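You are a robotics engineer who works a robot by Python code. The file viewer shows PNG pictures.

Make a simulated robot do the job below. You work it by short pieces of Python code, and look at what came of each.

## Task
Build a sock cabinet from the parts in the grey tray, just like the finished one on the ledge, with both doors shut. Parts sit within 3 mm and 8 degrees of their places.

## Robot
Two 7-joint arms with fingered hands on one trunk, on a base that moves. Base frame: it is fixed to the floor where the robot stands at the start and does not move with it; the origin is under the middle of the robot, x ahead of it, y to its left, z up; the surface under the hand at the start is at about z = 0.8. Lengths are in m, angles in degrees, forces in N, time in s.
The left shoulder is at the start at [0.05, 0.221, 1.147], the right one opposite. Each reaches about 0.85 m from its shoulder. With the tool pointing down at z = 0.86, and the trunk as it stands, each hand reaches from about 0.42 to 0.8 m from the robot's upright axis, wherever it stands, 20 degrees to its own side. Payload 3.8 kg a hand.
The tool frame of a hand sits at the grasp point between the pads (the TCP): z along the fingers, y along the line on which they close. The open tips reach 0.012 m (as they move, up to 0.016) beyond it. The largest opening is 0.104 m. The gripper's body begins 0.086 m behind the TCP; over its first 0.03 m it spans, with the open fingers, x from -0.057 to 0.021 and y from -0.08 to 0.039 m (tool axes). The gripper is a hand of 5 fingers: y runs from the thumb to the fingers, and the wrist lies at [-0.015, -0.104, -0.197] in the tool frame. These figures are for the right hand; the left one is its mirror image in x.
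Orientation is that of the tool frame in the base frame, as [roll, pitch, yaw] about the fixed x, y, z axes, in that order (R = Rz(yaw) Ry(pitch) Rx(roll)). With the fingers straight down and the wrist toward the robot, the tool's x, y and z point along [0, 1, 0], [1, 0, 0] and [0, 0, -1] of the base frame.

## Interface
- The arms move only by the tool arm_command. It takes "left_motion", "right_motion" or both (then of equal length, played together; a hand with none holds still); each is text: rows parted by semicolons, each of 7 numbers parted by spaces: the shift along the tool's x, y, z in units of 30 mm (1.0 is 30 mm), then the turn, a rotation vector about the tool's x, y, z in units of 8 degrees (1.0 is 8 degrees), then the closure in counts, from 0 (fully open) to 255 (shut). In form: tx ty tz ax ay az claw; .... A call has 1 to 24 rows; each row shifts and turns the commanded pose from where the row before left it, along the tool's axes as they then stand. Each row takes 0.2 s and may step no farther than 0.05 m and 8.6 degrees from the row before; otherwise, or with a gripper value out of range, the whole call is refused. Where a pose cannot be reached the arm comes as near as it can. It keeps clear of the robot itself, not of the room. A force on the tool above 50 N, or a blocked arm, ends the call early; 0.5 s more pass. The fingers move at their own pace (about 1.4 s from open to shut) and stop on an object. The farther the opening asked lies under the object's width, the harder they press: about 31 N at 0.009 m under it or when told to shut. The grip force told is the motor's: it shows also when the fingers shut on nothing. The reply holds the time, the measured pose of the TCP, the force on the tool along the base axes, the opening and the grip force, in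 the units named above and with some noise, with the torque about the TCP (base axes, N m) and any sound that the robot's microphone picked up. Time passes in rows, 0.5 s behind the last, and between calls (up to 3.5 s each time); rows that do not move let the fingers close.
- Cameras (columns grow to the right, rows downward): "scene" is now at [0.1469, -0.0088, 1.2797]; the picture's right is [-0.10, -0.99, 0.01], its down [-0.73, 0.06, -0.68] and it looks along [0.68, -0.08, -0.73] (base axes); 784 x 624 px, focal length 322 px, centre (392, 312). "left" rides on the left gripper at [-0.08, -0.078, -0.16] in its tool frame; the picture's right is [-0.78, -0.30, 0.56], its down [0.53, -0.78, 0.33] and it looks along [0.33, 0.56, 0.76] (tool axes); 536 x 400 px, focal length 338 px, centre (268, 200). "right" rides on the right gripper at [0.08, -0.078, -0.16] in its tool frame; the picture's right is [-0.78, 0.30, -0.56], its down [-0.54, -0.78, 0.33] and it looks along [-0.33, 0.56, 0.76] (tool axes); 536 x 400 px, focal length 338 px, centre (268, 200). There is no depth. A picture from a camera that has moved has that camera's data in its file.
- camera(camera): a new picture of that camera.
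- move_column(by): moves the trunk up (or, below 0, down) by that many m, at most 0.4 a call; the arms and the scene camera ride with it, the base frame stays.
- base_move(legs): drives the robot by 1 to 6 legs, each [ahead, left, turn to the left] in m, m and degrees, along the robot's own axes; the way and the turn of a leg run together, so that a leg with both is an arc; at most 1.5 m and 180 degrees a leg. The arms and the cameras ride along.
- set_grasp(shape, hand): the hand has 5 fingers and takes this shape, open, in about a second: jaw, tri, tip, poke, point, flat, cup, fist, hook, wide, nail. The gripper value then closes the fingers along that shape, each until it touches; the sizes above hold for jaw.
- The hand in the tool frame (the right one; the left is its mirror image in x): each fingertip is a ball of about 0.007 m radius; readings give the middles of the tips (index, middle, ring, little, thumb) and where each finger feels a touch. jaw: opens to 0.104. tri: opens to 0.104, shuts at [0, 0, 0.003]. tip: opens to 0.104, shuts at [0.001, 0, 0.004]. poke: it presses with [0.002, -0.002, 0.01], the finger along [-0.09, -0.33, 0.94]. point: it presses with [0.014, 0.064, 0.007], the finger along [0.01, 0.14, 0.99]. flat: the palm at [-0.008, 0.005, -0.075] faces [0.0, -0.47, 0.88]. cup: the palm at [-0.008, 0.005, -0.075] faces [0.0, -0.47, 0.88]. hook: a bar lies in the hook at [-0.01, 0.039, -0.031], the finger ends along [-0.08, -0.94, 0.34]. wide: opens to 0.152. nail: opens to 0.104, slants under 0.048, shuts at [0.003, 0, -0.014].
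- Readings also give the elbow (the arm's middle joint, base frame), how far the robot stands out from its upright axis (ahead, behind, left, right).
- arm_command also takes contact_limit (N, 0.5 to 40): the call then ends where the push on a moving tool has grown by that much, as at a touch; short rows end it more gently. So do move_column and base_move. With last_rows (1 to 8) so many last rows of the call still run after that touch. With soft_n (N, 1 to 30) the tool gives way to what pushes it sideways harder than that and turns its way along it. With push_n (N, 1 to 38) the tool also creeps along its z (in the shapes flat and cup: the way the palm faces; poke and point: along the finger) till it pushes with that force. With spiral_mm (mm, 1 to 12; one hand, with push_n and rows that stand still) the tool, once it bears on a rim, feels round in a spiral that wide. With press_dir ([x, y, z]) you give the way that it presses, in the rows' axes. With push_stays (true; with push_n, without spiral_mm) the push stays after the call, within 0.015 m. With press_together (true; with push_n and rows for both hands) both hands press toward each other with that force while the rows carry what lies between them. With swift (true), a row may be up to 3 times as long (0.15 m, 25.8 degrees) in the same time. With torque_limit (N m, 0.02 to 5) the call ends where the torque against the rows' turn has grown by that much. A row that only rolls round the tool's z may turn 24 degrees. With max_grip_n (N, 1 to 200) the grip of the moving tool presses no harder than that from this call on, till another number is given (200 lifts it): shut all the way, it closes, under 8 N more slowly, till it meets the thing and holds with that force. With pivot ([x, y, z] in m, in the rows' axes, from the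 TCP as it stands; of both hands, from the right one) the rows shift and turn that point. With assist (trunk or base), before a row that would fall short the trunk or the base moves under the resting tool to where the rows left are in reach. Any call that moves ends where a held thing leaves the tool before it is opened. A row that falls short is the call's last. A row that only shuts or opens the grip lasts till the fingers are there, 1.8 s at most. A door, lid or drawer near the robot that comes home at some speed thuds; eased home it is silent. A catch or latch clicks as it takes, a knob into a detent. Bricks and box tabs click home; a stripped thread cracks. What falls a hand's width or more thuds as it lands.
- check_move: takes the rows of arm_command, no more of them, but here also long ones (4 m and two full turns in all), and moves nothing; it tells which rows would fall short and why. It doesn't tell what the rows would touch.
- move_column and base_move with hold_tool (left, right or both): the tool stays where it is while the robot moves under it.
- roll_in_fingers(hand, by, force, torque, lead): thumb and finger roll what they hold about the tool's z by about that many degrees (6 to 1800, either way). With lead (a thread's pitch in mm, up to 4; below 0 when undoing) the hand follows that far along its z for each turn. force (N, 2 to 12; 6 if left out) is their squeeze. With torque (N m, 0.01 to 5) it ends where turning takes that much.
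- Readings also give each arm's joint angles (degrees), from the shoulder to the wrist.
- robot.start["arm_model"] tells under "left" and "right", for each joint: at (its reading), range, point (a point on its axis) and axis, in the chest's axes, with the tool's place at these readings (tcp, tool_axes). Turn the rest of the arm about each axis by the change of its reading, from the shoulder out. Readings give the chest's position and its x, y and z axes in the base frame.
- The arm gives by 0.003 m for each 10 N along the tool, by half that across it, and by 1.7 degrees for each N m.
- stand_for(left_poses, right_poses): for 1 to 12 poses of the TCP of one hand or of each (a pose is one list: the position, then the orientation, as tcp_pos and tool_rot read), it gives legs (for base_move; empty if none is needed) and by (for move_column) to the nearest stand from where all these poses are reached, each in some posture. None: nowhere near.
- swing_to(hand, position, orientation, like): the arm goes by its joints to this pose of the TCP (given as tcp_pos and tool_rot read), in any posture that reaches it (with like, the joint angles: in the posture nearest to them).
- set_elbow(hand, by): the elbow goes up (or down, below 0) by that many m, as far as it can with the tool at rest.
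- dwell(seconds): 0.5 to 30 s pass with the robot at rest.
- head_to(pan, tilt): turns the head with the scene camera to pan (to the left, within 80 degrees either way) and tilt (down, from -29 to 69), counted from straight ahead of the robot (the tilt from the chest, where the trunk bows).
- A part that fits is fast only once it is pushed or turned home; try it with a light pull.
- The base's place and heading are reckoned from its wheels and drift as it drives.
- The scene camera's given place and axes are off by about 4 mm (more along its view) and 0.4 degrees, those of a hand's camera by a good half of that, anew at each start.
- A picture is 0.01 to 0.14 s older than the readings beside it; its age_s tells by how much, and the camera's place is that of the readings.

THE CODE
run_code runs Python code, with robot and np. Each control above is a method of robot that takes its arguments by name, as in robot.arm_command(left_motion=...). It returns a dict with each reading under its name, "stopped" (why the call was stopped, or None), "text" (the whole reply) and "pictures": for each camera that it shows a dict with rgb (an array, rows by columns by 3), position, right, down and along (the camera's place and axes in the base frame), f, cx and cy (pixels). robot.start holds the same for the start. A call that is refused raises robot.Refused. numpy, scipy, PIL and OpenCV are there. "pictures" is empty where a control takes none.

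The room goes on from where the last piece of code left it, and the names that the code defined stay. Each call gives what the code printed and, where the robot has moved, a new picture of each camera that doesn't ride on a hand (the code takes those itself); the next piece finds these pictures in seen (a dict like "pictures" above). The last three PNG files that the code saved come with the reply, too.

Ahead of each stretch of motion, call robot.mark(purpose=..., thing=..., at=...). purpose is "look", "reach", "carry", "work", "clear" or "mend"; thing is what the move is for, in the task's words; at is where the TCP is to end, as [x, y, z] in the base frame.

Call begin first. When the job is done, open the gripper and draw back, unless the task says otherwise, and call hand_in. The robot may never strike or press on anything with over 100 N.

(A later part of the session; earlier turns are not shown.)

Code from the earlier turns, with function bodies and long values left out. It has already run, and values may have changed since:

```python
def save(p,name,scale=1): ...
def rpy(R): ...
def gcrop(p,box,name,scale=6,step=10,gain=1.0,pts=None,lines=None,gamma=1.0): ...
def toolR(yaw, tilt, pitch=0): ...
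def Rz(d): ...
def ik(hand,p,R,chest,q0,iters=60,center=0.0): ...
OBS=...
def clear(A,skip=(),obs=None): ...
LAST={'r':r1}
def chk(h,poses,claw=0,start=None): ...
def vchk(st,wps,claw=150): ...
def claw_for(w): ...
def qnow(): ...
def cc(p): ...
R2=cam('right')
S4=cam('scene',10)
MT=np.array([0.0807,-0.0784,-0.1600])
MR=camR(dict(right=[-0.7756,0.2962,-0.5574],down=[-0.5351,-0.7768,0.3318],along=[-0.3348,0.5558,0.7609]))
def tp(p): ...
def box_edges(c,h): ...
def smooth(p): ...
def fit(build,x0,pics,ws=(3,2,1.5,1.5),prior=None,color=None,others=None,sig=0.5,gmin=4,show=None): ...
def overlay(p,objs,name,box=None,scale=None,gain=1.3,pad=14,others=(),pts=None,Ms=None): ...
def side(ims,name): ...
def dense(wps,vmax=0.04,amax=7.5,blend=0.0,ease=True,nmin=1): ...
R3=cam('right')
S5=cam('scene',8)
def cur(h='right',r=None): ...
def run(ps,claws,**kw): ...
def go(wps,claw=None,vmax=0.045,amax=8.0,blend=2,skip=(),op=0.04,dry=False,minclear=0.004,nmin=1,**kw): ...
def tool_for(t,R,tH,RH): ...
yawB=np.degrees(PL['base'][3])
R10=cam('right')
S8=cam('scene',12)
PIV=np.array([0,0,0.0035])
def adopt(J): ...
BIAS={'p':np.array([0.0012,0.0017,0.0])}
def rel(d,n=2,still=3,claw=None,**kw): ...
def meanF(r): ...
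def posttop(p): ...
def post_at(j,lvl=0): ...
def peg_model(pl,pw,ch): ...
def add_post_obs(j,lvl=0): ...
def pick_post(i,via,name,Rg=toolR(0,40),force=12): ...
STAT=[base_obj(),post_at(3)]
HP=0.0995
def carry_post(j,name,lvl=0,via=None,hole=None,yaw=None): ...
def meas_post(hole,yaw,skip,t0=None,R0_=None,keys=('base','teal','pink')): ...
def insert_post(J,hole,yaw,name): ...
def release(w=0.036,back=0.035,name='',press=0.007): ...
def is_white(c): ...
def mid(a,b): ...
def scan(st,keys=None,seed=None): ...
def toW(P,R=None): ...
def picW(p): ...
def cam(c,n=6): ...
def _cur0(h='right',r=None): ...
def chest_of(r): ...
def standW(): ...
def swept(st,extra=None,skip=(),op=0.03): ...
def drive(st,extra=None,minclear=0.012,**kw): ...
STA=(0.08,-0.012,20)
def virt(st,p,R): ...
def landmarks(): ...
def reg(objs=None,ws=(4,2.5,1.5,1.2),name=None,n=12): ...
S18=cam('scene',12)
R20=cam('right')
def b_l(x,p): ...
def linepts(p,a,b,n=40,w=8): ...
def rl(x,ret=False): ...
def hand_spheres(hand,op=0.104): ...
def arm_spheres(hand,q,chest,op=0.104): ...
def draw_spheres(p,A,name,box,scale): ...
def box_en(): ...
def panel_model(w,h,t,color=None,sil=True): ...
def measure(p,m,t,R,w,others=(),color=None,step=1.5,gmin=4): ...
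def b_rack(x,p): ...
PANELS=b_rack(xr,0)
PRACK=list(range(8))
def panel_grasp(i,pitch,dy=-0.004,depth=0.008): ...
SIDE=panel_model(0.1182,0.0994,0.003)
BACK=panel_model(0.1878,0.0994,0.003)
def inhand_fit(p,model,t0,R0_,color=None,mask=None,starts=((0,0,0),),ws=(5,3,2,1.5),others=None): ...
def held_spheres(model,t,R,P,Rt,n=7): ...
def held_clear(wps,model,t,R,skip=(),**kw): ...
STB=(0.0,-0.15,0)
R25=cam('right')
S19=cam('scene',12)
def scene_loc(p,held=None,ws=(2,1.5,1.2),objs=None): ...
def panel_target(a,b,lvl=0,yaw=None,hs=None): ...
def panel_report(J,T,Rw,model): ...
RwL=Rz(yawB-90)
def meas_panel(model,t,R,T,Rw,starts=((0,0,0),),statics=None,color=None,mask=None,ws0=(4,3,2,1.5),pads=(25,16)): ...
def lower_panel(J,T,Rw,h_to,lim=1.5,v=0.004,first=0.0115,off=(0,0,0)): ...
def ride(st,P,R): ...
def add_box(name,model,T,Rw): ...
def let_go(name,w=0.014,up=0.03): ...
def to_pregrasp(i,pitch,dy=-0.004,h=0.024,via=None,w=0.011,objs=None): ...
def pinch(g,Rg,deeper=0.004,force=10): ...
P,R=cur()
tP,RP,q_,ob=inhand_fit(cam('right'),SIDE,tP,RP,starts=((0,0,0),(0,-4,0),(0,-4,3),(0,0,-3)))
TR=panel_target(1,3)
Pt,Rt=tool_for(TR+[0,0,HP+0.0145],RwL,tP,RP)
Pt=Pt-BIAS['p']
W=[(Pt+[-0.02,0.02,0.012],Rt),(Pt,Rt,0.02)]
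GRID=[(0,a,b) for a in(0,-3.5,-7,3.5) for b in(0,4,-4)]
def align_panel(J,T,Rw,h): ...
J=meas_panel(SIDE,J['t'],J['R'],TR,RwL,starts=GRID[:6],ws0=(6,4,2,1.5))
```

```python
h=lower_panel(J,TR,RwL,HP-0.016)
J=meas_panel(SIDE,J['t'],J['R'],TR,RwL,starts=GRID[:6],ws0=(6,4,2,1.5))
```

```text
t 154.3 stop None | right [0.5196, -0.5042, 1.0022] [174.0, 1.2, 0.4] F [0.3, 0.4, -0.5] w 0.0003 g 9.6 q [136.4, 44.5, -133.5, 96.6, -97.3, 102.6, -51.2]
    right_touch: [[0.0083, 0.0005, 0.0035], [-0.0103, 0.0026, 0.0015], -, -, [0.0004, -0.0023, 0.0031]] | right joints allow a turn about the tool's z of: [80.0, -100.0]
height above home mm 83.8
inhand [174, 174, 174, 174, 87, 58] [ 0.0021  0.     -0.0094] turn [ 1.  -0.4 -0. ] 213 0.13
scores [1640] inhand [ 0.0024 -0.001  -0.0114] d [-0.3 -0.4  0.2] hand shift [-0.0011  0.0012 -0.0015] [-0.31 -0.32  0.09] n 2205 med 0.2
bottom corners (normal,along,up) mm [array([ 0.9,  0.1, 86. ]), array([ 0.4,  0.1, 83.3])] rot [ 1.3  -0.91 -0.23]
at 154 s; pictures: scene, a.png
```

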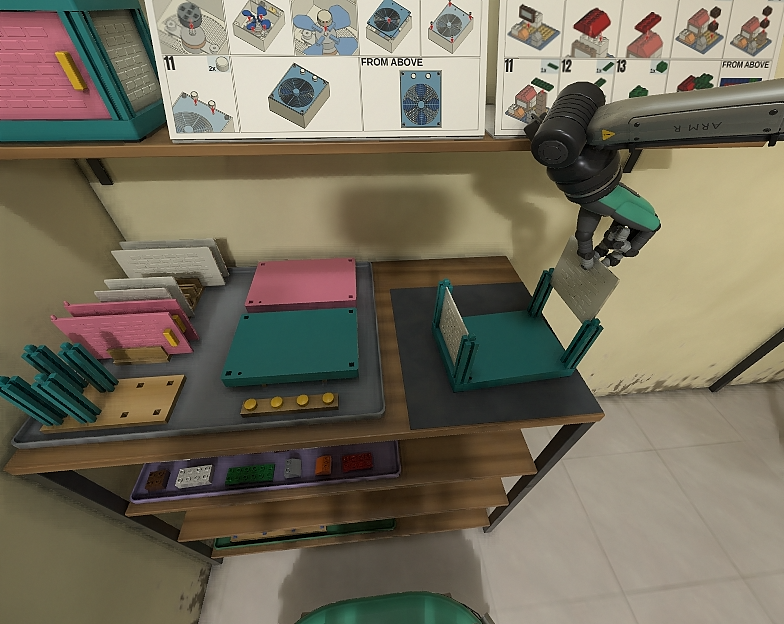

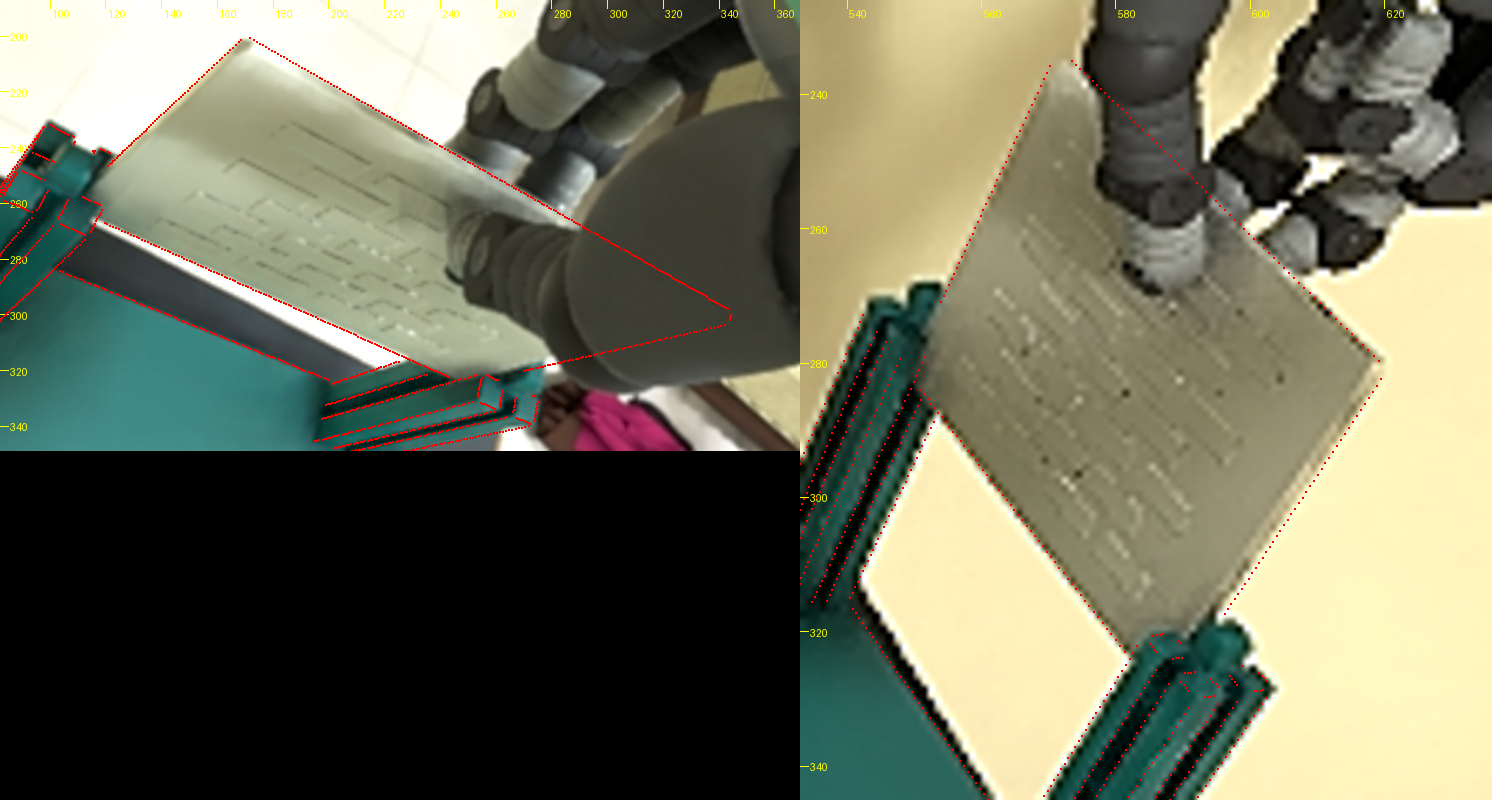

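```python
h=lower_panel(J,TR,RwL,-0.005,lim=2.5,v=0.005)
p=cam('right');s=cam('scene',10);side([gcrop(p,(100,130,400,400),None,3,step=20),gcrop(s,(500,230,630,400),None,5,step=20,gain=1.2)],'a.png')
```

```text
t 158.7 stop stopped in row 19 (right hand): the force on the tool changed by as much as was asked; the commanded pose now lies on the row's line, as far along as the tool got | right [0.52, -0.5035, 0.919] [174.6, 2.4, 0.9] F [-0.9, -0.4, -1.1] w 0.0002 g 10.2 q [125.7, 45.0, -132.3, 95.8, -102.2, 97.5, -47.1]
    right_touch: [[0.0088, 0.0, 0.0032], [-0.0093, 0.0014, 0.0029], -, -, [-0.0004, -0.0033, 0.0026]] | right joints allow a turn about the tool's z of: [240.0, -100.0] | stopped in row 19 (right hand): the force on the tool changed by as much as was asked; the commanded pose now lies on the row's line, as far along as the tool got
height above home mm 1.2
at 159 s; pictures: scene, a.png
```

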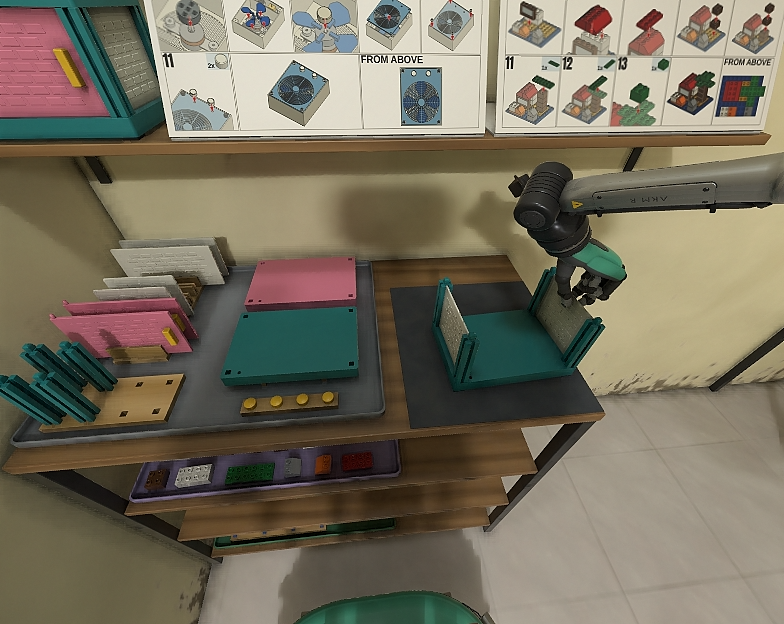

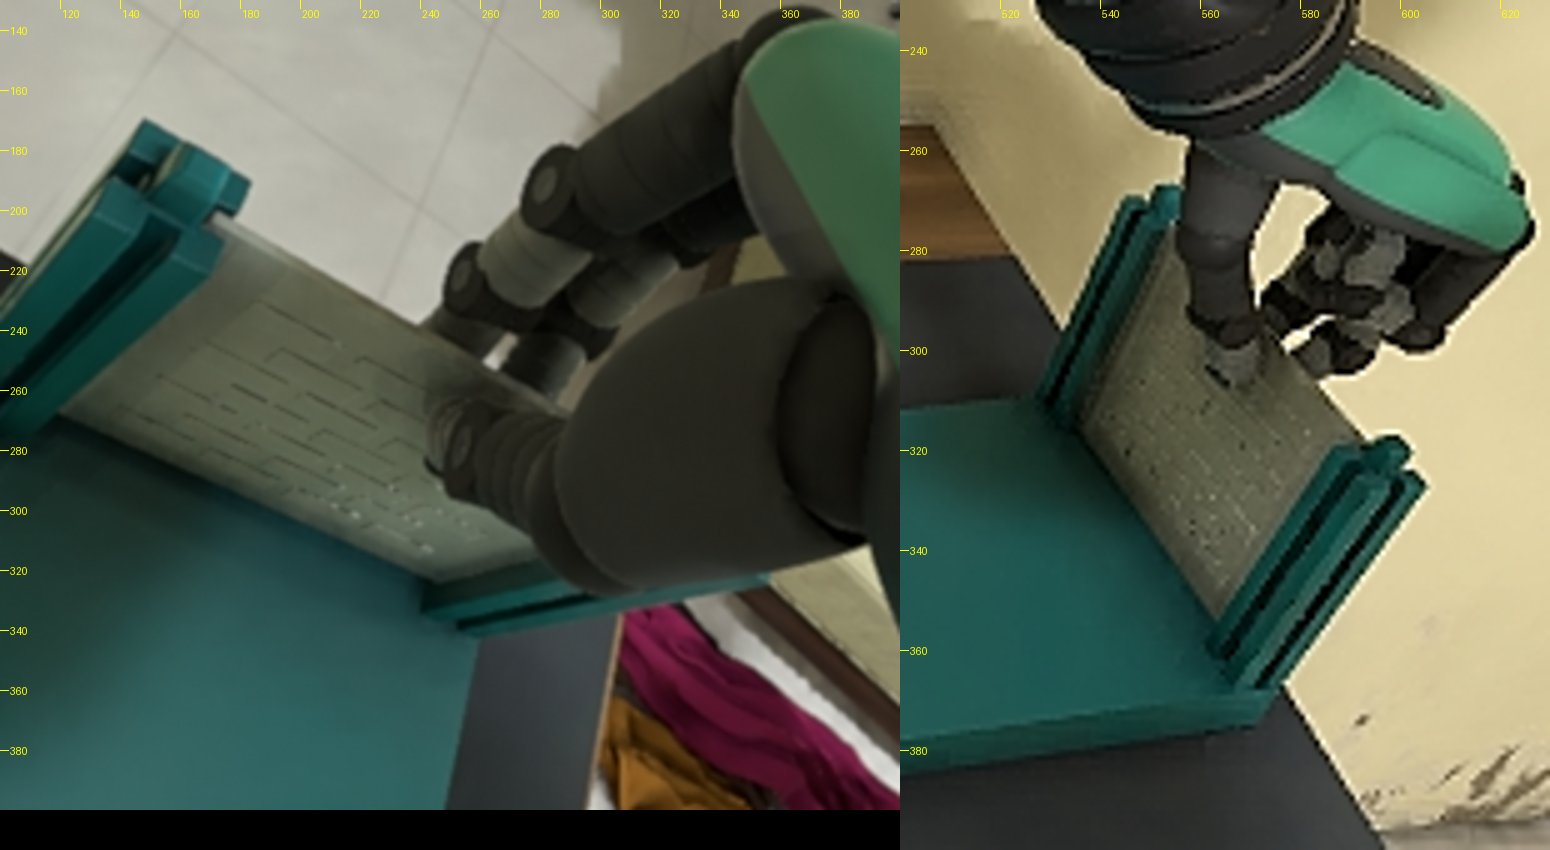

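```python
out=let_go("second side panel")
STAT.append((dict(SIDE,color=None),TR,RwL))
g,Rg=panel_grasp(6,23)
robot.mark(purpose="reach",thing="first back panel in the grey tray",at=[float(v) for v in g])
P,R=cur()
go(out+[(P+[-0.005,0.06,0.06],R),ride(STA,[0.59,0.17,0.972],Rg)],claw=claw_for(0.014),op=0.014,blend=1.5);add_box('sideR0',SIDE,TR,RwL)
drive(STA);reg()
for dz in (0,0.02,0.035):
    q_,e,pts=ik('right',g+[0,0,dz],Rg,chest_of(LAST['r']),qnow());print(q_.round(0),{k:round(v,3) for k,v in clear(arm_spheres('right',q_,chest_of(LAST['r']),0.01)).items() if v<0.04})
g,Rg,q=to_pregrasp(6,23,h=0.022,via=[(g+[-0.06,-0.01,0.038],Rg)])
```

```text
t 160.2 stop None | right [0.5202, -0.5037, 0.9186] [174.6, 2.4, 0.9] F [1.1, 0.0, -1.2] w 0.0138 g 0.2 q [125.6, 45.0, -132.3, 95.8, -102.2, 97.4, -47.1]
    right_mean force: [-0.48, -0.13, 0.27] | right joints allow a turn about the tool's z of: [240.0, -100.0]
rows 14 ({'ledge': -0.004, 'poster': 0.014, 'post3_0': 0.041, 'post2_0': 0.033, 'post1_0': 0.023, 'sideL0': 0.034}, 'err', np.float64(0.0), 'margin', 11, array([ 128.,    9., -122.,  108., -123.,   85.,  -56.])) every row is in reach
Traceback (most recent call last):
  File "code90", line 7, in <module>
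    go(out+[(P+[-0.005,0.06,0.06],R),ride(STA,[0.59,0.17,0.972],Rg)],claw=claw_for(0.014),op=0.014,blend=1.5);add_box('sideR0',SIDE,TR,RwL)
    ~~^^^^^^^^^^^^^^^^^^^^^^^^^^^^^^^^^^^^^^^^^^^^^^^^^^^^^^^^^^^^^^^^^^^^^^^^^^^^^^^^^^^^^^^^^^^^^^^^^^^^^^^
  File "code37", line 21, in go
    if not dry: raise RuntimeError('path not run')
                ^^^^^^^^^^^^^^^^^^^^^^^^^^^^^^^^^^
RuntimeError: path not run
at 160 s; pictures: scene
```

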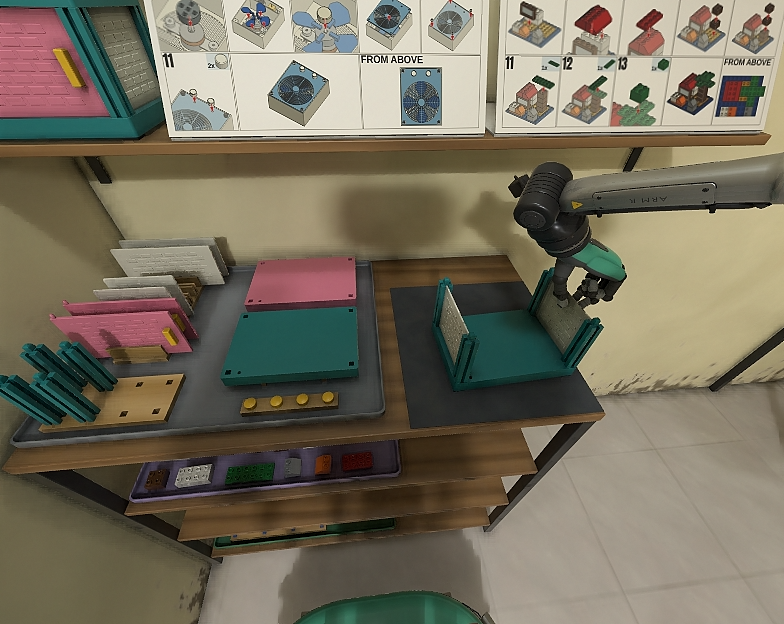

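```python
def cambox(x,p):
    P,R=p['tool'];b=([0,0,x[3]-x[2]/2],[x[0]/2,x[1]/2,x[2]/2]);m=dict(boxes=[b],edges=box_edges(*b),en=np.array(box_en()))
    return [(m,P+R@MT+R@MR@[x[4],x[5],0],R@MR)]
pp=[]
for s_,r_ in ((S18,R20),(S4,R2),(S8,R10),(S19,R25),(S5,R3)):
    s=cc(s_);s['_sm']=smooth(s_);s['tool']=tp(r_);pp.append(s)
x,info=fit(cambox,[0.028,0.028,0.024,0,0,0],pp,ws=(5,3,2),prior=[0.005]*4+[0.002]*2,gmin=10);print(x,info['n'],info['med'])
side([overlay(s,cambox(x,s),None,scale=5,pad=10,gain=1.5) for s in pp],'a.png')
cs=np.array([MT+MR@np.array([x[4]+a*x[0]/2,x[5]+b*x[1]/2,x[3]-c*x[2]]) for a in(-1,1) for b in(-1,1) for c in(0,1)]);print(cs.min(0),cs.max(0));CAMC=cs
_hs1=hand_spheres
def hand_spheres(hand,op=0.104):
    S=_hs1(hand,op);c=CAMC.mean(0);C=np.c_[c+(CAMC-c)*0.78,np.full(8,0.005)]
    if hand=='left': C[:,0]*=-1
    S=S.copy();S[-2,3]=0.016;S[-2,:3]=c*[-1 if hand=='left' else 1,1,1]
    return np.r_[S,C]
P,R=cur();print(clear(arm_spheres('right',qnow(),chest_of(LAST['r']),0.01))['ledge'])
W=[(P+RwL@[0,-0.014,0.012],R,0.015),(P+RwL@[0,-0.022,0.032],R,0.02),(P+[-0.03,0.06,0.06],R),ride(STA,[0.59,0.17,0.972],Rg)]
ps=go(W,claw=claw_for(0.014),op=0.014,blend=1.5,dry=True)
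```

```text
[ 0.0239  0.0229  0.0217 -0.0033  0.0018  0.0009] 354 0.57
[ 0.0646 -0.1049 -0.1902] [ 0.1027 -0.068  -0.1528]
0.030615992923119163
rows 15 ({'ledge': 0.021, 'poster': 0.037, 'post3_0': 0.044, 'post2_0': 0.039, 'post1_0': 0.013, 'post0_0': 0.048, 'sideL0': 0.033}, 'err', np.float64(0.0), 'margin', 9, array([ 128.,    9., -122.,  108., -124.,   85.,  -56.])) every row is in reach
at 160 s; pictures: scene, a.png
```

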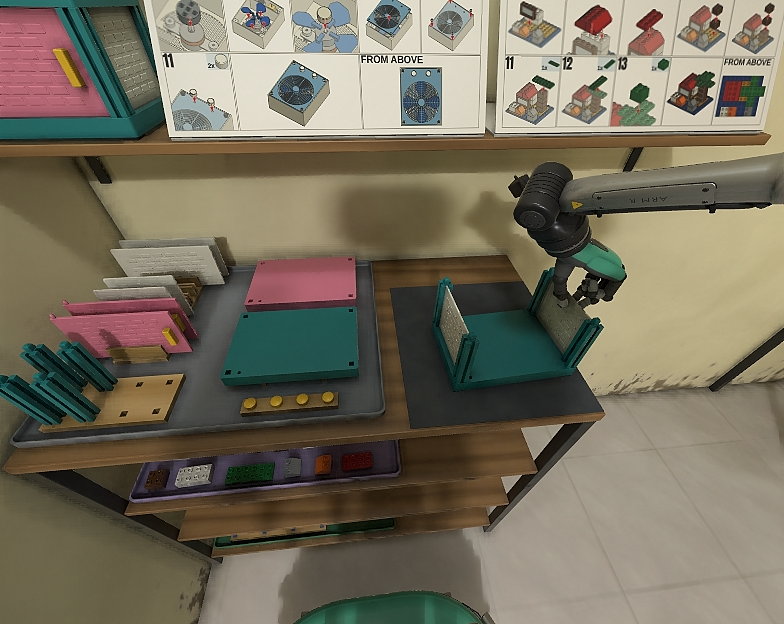

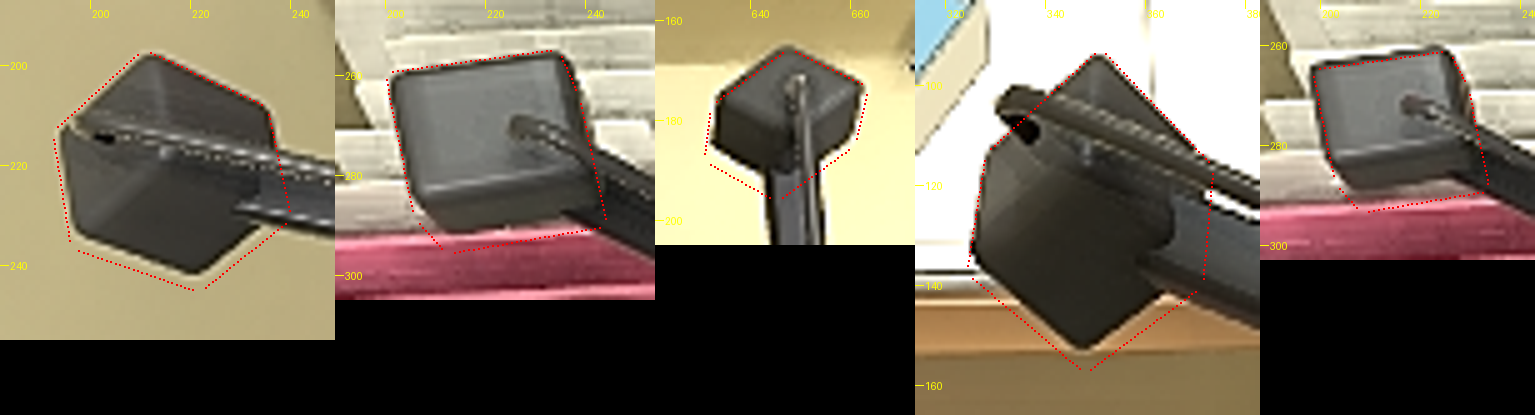

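```python
go(W,claw=claw_for(0.014),op=0.014,blend=1.5);add_box('sideR0',SIDE,TR,RwL)
drive(STA);reg()
for dz in (0,0.02,0.035):
    q_,e,pts=ik('right',g+[0,0,dz],Rg,chest_of(LAST['r']),qnow());print(q_.round(0),{k:round(v,3) for k,v in clear(arm_spheres('right',q_,chest_of(LAST['r']),0.01)).items() if v<0.04})
g,Rg,q=to_pregrasp(6,23,h=0.022,via=[(g+[-0.06,-0.01,0.038],Rg)])
```

```text
t 163.7 stop None | right [0.5372, -0.1494, 0.9741] [157.4, 0.0, 70.3] F [0.2, 0.1, -0.5] w 0.0139 g 0.1 q [125.7, 10.3, -118.8, 107.5, -125.0, 87.5, -58.3]
    right joints allow a turn about the tool's z of: [260.0, -80.0]
swept {'wallL': 0.042, 'rack': 0.039}
t 165.6 stop None | right [0.5919, 0.1746, 0.9724] [157.5, 0.1, 90.3] F [-0.1, 0.2, 0.2] w 0.0139 g 0.1 q [125.6, 10.4, -118.9, 107.6, -125.1, 87.5, -58.2]
stand [ 0.0821 -0.0109 20.3829] [0.577, 0.387, 0.315, 0.316]
reg shift mm [0.2 1. ] deg -0.21 n 1604 med 0.17 ODO [-0.0016  0.0023 -0.0092]
[ 109.   -3. -124.   63. -129.   67.  -74.] {'wallL': 0.016, 'ledge': 0.037, 'rack': 0.032}
[ 111.   -2. -123.   64. -128.   67.  -75.] {'wallL': 0.016, 'ledge': 0.023}
[ 112.   -1. -122.   65. -127.   68.  -77.] {'wallL': 0.016, 'ledge': 0.015, 'poster': 0.033}
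t 167.4 stop None | right [0.7389, 0.2416, 0.9321] [157.2, 0.2, 90.7] F [0.0, -0.5, 0.4] w 0.012 g 0.1 q [109.4, -0.8, -120.1, 63.8, -130.0, 68.8, -77.4]
    right joints allow a turn about the tool's z of: [40.0, -60.0]
pre [ 1.5 -1.8 21.3] [ 0.0013 -0.0006 -0.0021 -0.0001  0.0006 -0.0022] 0.13 [[0.0073, 0.0126, 0.0044], [-0.0088, 0.013, 0.005], [-0.0002, -0.013, 0.0018]]
at 167 s; pictures: scene, a.png
```

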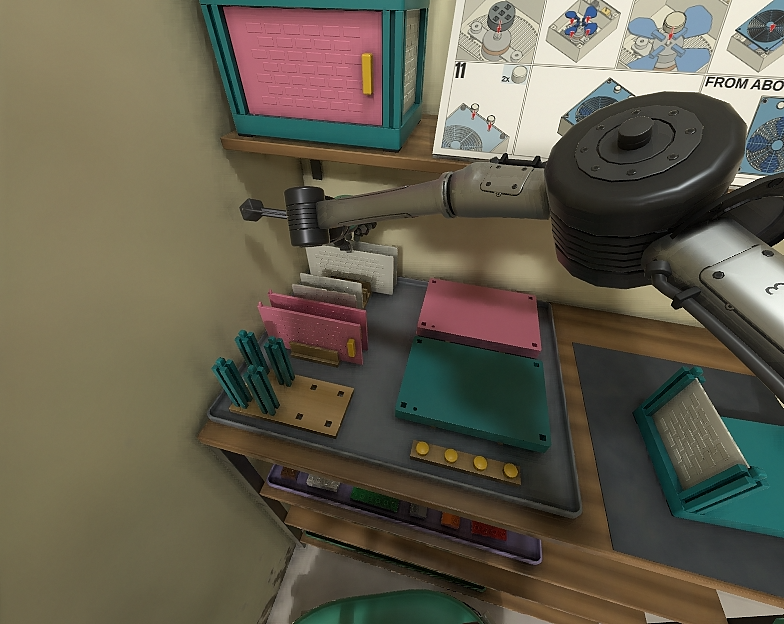

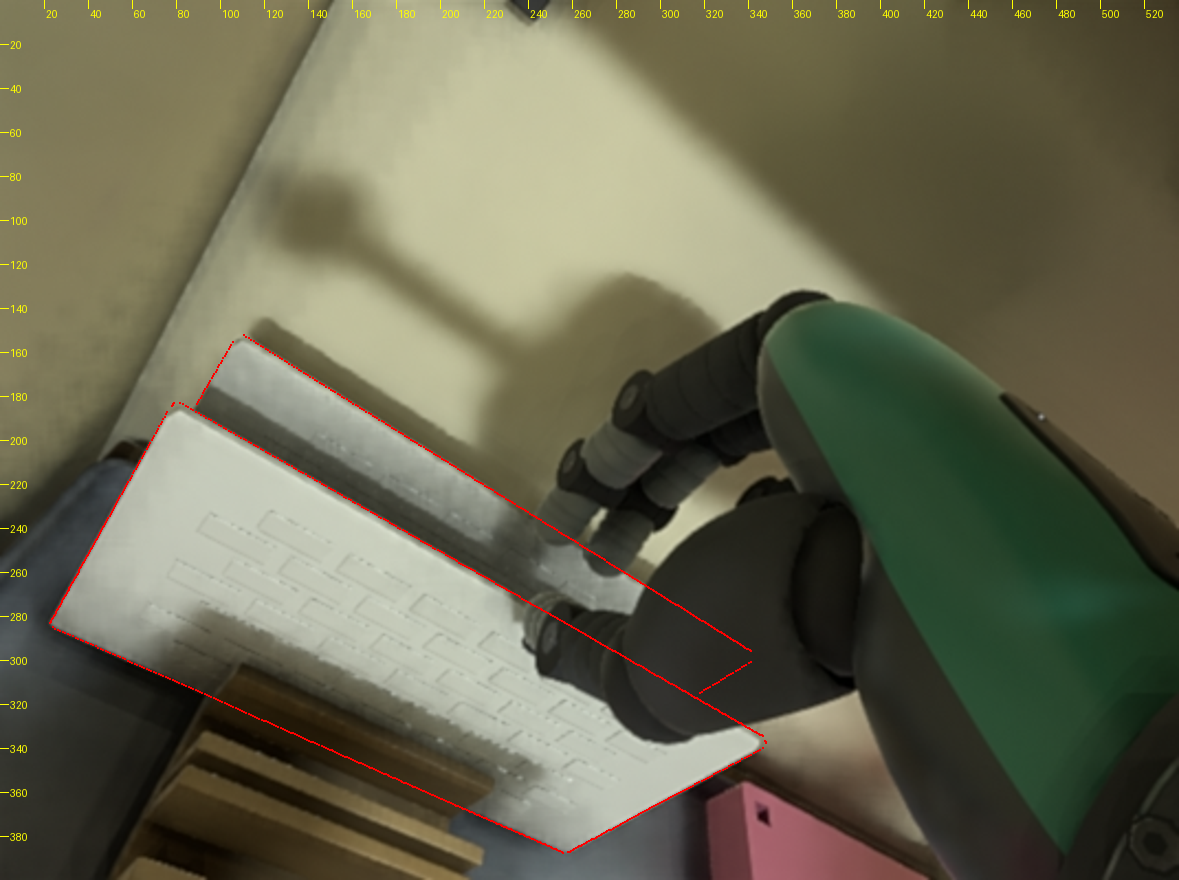

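```python
import inspect
names='toolR Rz rv rpy claw_for cur rebase adopt run rel dense go chk vchk ride drive reg standW cam cc tp proj onz tri onplane gcrop overlay side save fit localize scene_loc loc_holes joint inhand_fit tool_for held_spheres held_clear add_box add_post_obs arm_spheres clear ik simpath landmarks holes base_holes panel_model plate_model pick_post carry_post meas_post insert_post release post_at panel_grasp to_pregrasp pinch panel_target meas_panel align_panel lower_panel let_go'.split()
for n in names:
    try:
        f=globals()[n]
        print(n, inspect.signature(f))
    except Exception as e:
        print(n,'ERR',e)
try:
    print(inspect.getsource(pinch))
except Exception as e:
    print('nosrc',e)
print(g,rpy(Rg)); print(cur()[0], rpy(cur()[1]))
print({k:v for k,v in OBS.items()})
```

```text
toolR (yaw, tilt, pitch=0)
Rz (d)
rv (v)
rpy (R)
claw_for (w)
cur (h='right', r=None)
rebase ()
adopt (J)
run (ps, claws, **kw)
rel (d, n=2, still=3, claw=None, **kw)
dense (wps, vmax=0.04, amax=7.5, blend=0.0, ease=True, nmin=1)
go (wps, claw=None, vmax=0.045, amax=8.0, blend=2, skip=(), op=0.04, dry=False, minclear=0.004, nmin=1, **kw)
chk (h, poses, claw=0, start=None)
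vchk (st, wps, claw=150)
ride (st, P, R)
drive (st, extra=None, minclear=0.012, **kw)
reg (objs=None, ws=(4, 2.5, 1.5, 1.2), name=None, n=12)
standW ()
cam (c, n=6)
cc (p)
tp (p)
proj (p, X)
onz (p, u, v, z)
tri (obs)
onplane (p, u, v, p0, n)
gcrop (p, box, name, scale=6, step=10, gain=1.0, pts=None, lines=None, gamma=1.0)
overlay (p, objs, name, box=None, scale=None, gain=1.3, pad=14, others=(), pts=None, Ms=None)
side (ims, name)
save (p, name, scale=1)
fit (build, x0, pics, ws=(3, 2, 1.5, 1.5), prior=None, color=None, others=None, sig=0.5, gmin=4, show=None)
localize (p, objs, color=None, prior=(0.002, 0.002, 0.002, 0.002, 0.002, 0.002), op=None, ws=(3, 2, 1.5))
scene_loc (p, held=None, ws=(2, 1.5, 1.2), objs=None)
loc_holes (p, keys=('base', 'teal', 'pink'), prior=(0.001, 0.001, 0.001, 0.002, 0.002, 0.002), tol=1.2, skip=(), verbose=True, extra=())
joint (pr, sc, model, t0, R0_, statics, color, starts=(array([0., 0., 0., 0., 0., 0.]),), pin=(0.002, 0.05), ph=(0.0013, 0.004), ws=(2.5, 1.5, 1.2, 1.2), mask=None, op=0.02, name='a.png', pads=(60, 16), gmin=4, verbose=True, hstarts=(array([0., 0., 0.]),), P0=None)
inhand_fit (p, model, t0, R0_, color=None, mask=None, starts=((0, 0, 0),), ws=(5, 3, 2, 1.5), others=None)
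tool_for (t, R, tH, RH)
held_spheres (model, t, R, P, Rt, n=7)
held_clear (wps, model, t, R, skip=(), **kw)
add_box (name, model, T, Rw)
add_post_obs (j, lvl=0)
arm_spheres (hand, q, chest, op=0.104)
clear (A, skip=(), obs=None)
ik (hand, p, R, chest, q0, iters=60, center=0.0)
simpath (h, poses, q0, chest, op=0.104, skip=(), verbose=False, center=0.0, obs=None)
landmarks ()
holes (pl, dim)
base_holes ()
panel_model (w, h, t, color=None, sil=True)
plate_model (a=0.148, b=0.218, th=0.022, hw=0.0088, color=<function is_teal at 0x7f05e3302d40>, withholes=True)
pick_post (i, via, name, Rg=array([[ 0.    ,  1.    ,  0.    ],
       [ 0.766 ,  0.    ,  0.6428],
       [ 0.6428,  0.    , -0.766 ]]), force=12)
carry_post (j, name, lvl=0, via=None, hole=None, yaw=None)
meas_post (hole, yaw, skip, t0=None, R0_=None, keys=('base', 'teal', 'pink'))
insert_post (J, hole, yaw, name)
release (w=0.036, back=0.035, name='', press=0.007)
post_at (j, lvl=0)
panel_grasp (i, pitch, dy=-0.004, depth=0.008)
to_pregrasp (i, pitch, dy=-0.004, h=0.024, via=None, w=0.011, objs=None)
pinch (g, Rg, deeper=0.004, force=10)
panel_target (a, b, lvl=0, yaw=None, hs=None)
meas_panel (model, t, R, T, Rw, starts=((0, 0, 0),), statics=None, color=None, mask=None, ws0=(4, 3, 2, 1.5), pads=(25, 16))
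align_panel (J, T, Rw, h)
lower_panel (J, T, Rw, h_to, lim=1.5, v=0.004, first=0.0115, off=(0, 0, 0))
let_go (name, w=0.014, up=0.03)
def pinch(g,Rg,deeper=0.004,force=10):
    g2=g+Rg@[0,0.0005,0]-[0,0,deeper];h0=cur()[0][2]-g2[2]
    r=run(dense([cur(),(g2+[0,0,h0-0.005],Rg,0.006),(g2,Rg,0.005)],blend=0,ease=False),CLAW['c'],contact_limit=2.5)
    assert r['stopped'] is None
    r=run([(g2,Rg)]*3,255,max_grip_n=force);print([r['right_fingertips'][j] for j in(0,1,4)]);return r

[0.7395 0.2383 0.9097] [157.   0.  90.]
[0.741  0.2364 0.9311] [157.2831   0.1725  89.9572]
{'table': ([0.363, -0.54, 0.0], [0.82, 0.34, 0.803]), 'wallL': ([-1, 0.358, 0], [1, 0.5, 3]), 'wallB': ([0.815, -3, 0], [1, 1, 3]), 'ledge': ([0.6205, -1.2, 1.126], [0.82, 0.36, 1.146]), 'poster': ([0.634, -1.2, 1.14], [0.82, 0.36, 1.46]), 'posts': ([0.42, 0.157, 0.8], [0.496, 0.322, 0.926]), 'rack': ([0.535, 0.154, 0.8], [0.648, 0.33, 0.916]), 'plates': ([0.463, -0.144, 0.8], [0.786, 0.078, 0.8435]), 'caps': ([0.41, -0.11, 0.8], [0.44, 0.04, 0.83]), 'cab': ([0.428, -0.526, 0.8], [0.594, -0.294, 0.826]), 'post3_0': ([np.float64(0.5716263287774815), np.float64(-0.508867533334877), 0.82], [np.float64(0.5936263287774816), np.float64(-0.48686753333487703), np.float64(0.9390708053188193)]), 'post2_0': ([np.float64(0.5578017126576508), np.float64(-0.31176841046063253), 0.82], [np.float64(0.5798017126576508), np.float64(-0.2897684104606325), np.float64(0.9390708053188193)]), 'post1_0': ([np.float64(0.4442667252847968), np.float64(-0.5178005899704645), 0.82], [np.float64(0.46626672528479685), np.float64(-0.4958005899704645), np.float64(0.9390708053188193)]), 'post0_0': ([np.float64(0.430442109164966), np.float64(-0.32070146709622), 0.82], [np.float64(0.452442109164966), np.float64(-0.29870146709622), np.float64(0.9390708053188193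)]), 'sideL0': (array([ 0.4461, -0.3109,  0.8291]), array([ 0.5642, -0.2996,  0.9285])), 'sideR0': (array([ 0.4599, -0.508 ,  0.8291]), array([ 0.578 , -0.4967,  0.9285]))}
at 167 s; pictures: none, as the robot has not moved
```

```python
robot.mark(purpose="reach",thing="lower back panel in the grey tray",at=[float(v) for v in g])
r=pinch(g,Rg,deeper=0.005)
print(r['text'][:900])
PRACK.remove(6)
P,R=cur(); tP=R.T@(PANELS[6][1]-P); RP=R.T
print(tP)
p=cam('right'); save(p,'a.png',2)
print(PIV, BACK['boxes'], SIDE['boxes'])
```

```text
t 169.7 stop None | right [0.74, 0.2444, 0.9053] [156.6, 0.0, 90.5] F [0.6, 0.7, 0.9] w 0.012 g 0.2 q [104.6, -1.3, -118.4, 61.5, -135.2, 69.1, -76.4]
    right joints allow a turn about the tool's z of: [30.0, -60.0]
t 171.4 stop None | right [0.7399, 0.2443, 0.9055] [156.7, -0.1, 90.7] F [0.0, -1.0, -0.9] w 0.0018 g 9.9 q [104.5, -1.3, -118.4, 61.5, -135.1, 69.0, -76.5]
    right_mean force: [-0.36, 0.1, 0.32] | right_touch: [[0.0088, 0.0032, 0.0013], [-0.0086, 0.0031, 0.0019], -, -, [-0.0001, -0.0027, 0.005]] | right joints allow a turn about the tool's z of: [30.0, -60.0]
[[0.0088, 0.0079, 0.0038], [-0.0091, 0.0067, 0.0042], [0.0003, -0.0078, 0.003]]
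time_s: 171.4
left_tcp_pos: [0.063, 0.2431, 0.4656]
left_tool_rot: [178.3, -3.7, 105.0]
left_ft_force: [-0.2, 0.6, 0.7]
left_mean force: [-0.15, -0.19, -0.08]
left_ft_torque: [0.0, -0.02, -0.03]
left_grip_width: 0.1036
left_grip_force: 0.0
left_shape: jaw
left_fingertips: [[-0.005, 0.0583, 0.0033], [0.0106, 0.0593, 0.0032], [0.0286, 0.06, -0.0007], [0.0437, 0.0569, -0.0192], [-0.0001, -0.059, 0.002]]
left_joint angles: [-49.2, 8.2, -1.3, 87.2, 10.0, 9.6, -8.6]
left_elbow: [-0.1722, 0.169, 0.9604]
right_tcp_pos: [0.7399, 0.2443, 0.9055]
right_tool_rot: [156.7, -0.1, 90.7]
right_ft_force: [0.0, -1.0, -0.9]
right_mean force: [-0.36, 0.1, 0.32]
right_ft_torque: [0.0, 0.09, -0.01]
right_grip_width: 0.0018
right_grip_force: 9.9
right_shape: tri
right_fingertips: [[0.0088, 0.0079, 0.0038], [-0.0091, 0.0067, 0.0042], [-0.0248, -0.007, -0.0627], [-0.036, -0.0062, -0.0693], [0.0003, -0.0078, 0.003
[ 0.004   0.0046 -0.0085]
[0.     0.     0.0035] [([0, 0, -0.0497], [0.0015, 0.0939, 0.0497])] [([0, 0, -0.0497], [0.0015, 0.0591, 0.0497])]
at 171 s; pictures: scene, a.png
```

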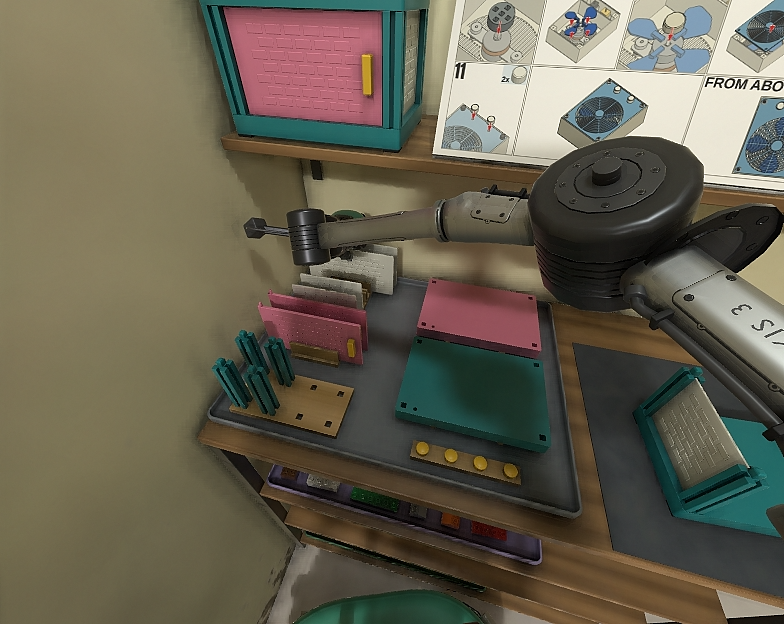

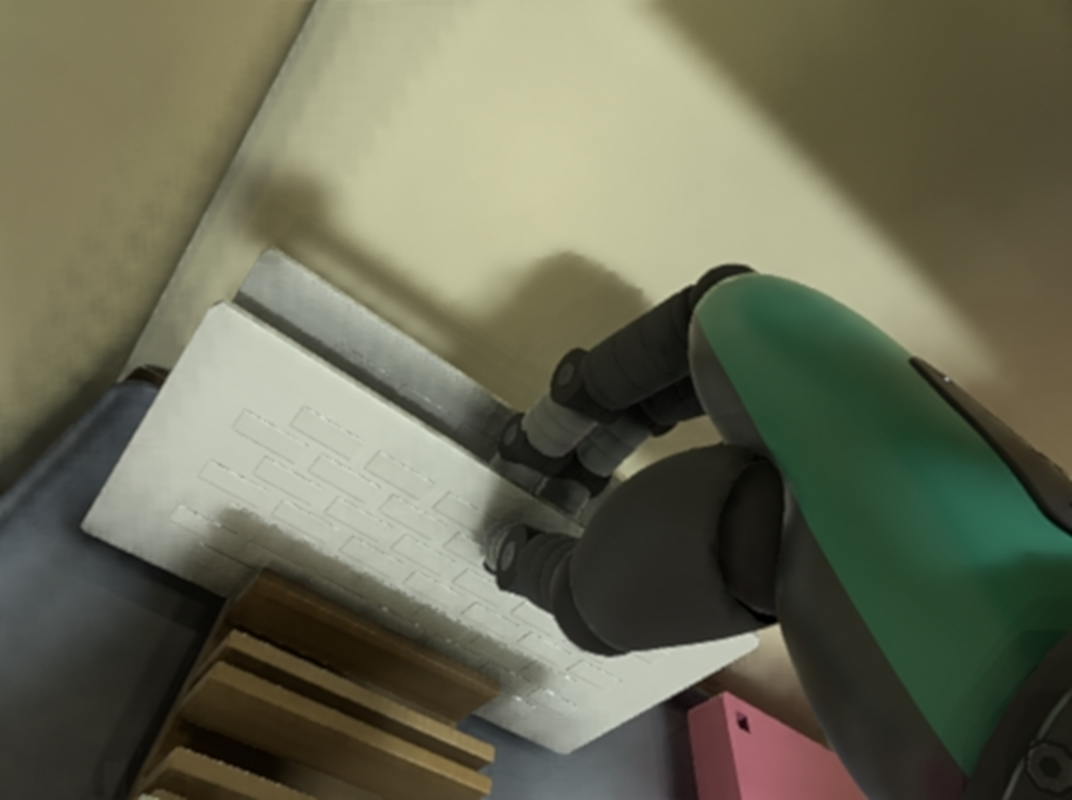

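```python
t_,R_,q_,ob=inhand_fit(p,BACK,tP,RP,starts=((0,0,0),(0,3,0),(0,-3,0)))
P,R=cur()
W=[(P+[0,0,0.021],R,0.008),(P+[-0.018,-0.004,0.038],R,0.012)]
go(W,dry=True,skip=('rack',),op=0.004,blend=1)
for st in [(0,-0.25,0),(0.0,-0.2,0),(0.02,-0.22,0)]:
    TB=panel_target(2,3); RwB=Rz(yawB)
    Ph,Rt=tool_for(TB,RwB,t_,R_)
    print(st,Ph,rpy(Rt),vchk(st,[(Ph+[0,0,0.115],Rt),(Ph,Rt)]))
```

```text
inhand [303, 303, 221] [ 0.002   0.0053 -0.0087] turn [0.4 0.2 0.3] 330 0.09
rows 6 ({'wallL': 0.016, 'wallB': 0.045, 'ledge': 0.026, 'poster': 0.045}, 'err', np.float64(0.0), 'margin', 22, array([ 110.,    2., -116.,   69., -133.,   73.,  -77.])) every row is in reach
(0, -0.25, 0) [ 0.5744 -0.4015  0.9184] [156.7613   0.4483  93.7245] every row is in reach
(0.0, -0.2, 0) [ 0.5744 -0.4015  0.9184] [156.7613   0.4483  93.7245] every row is in reach
(0.02, -0.22, 0) [ 0.5744 -0.4015  0.9184] [156.7613   0.4483  93.7245] every row is in reach
at 171 s; pictures: scene
```

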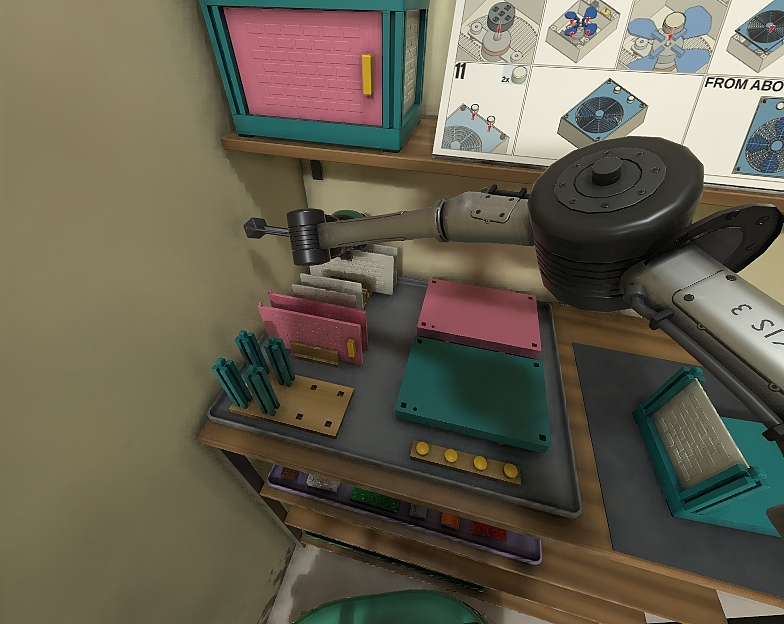

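```python
robot.mark(purpose="carry",thing="lower back panel",at=[float(v) for v in Ph])
tP,RP=t_,R_
r=go(W,skip=('rack',),op=0.004,blend=1)
p=cam('right')
t_,R_,q_,ob=inhand_fit(p,BACK,tP,RP,starts=[(0,a,0) for a in (0,4,-4,8,-8,14,-14,20,-20)],ws=(6,4,2,1.5))
overlay(q_,ob,'a.png',box=(0,0,536,400),scale=2,gain=1)
```

```text
t 173.0 stop None | right [0.7205, 0.2395, 0.9428] [156.6, 0.0, 90.7] F [-0.4, 0.0, -0.8] w 0.0021 g 10.0 q [109.7, 1.6, -116.4, 69.7, -133.2, 73.5, -76.3]
    right_touch: [[0.009, 0.0017, 0.0022], [-0.0093, 0.0021, 0.0029], -, -, [0.0001, -0.002, 0.0038]] | right joints allow a turn about the tool's z of: [40.0, -60.0]
inhand [339, 179, 175, 175, 175, 174, 169, 164, 155] [ 0.0017  0.0024 -0.0097] turn [  0.8 -12.4  -1.1] 388 0.13
at 173 s; pictures: scene, a.png
```

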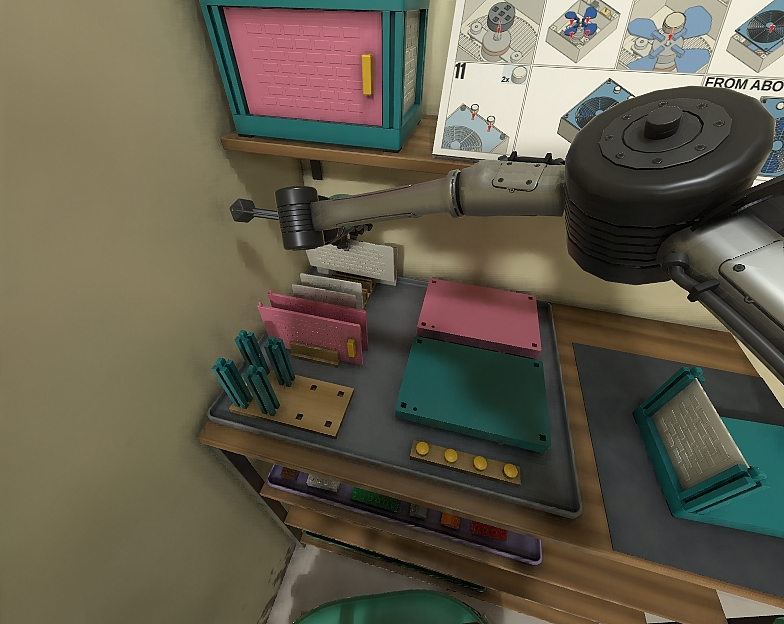

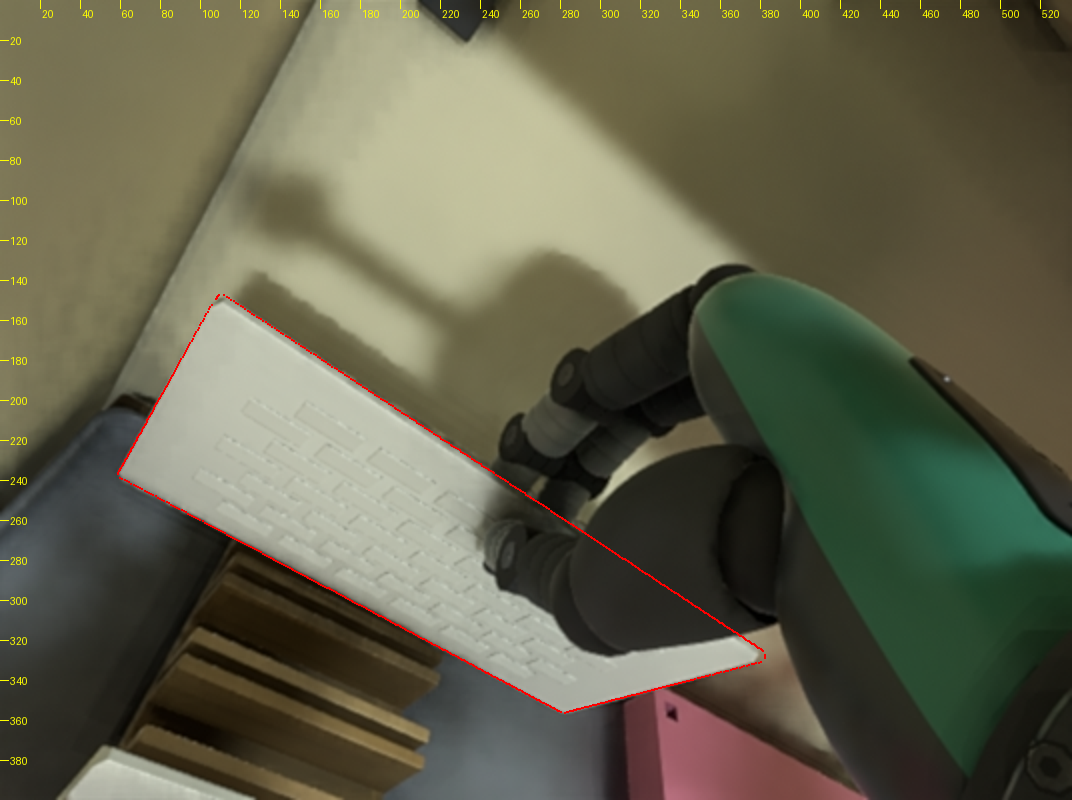

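```python
tP,RP=t_,R_
STC=(0.0,-0.24,0)
Ph,Rt=tool_for(TB,RwB,tP,RP);print(Ph,rpy(Rt))
P,R=cur()
Pe,Re=ride(STC,np.array([0.425,-0.40,1.055]),Rt);print(Pe,rpy(Re))
W=[(P+[-0.008,-0.10,0.004],R,0.035),(np.array([0.69,0.05,0.955]),R,0.04),(np.array([0.60,0.02,0.99]),toolR(8,0,20)),(Pe,Re)]
go(W,dry=True,op=0.004,blend=2)
print(held_clear(W,BACK,tP,RP,blend=0.67))
print(vchk(STC,[(Ph+[0,0,0.115],Rt),(Ph,Rt)]))
```

```text
[ 0.5753 -0.4013  0.9186] [169.2069   1.1386  95.0109]
[ 0.5362 -0.0141  1.055 ] [169.2069   1.1386 115.1813]
rows 12 ({'wallL': 0.029, 'ledge': 0.026, 'poster': 0.045, 'rack': 0.049}, 'err', np.float64(0.0), 'margin', 1, array([ 147.,   68., -118.,  143., -111.,   71., -106.])) every row is in reach
{'rack': 0.022, 'plates': 0.013}
every row is in reach
at 173 s; pictures: scene
```

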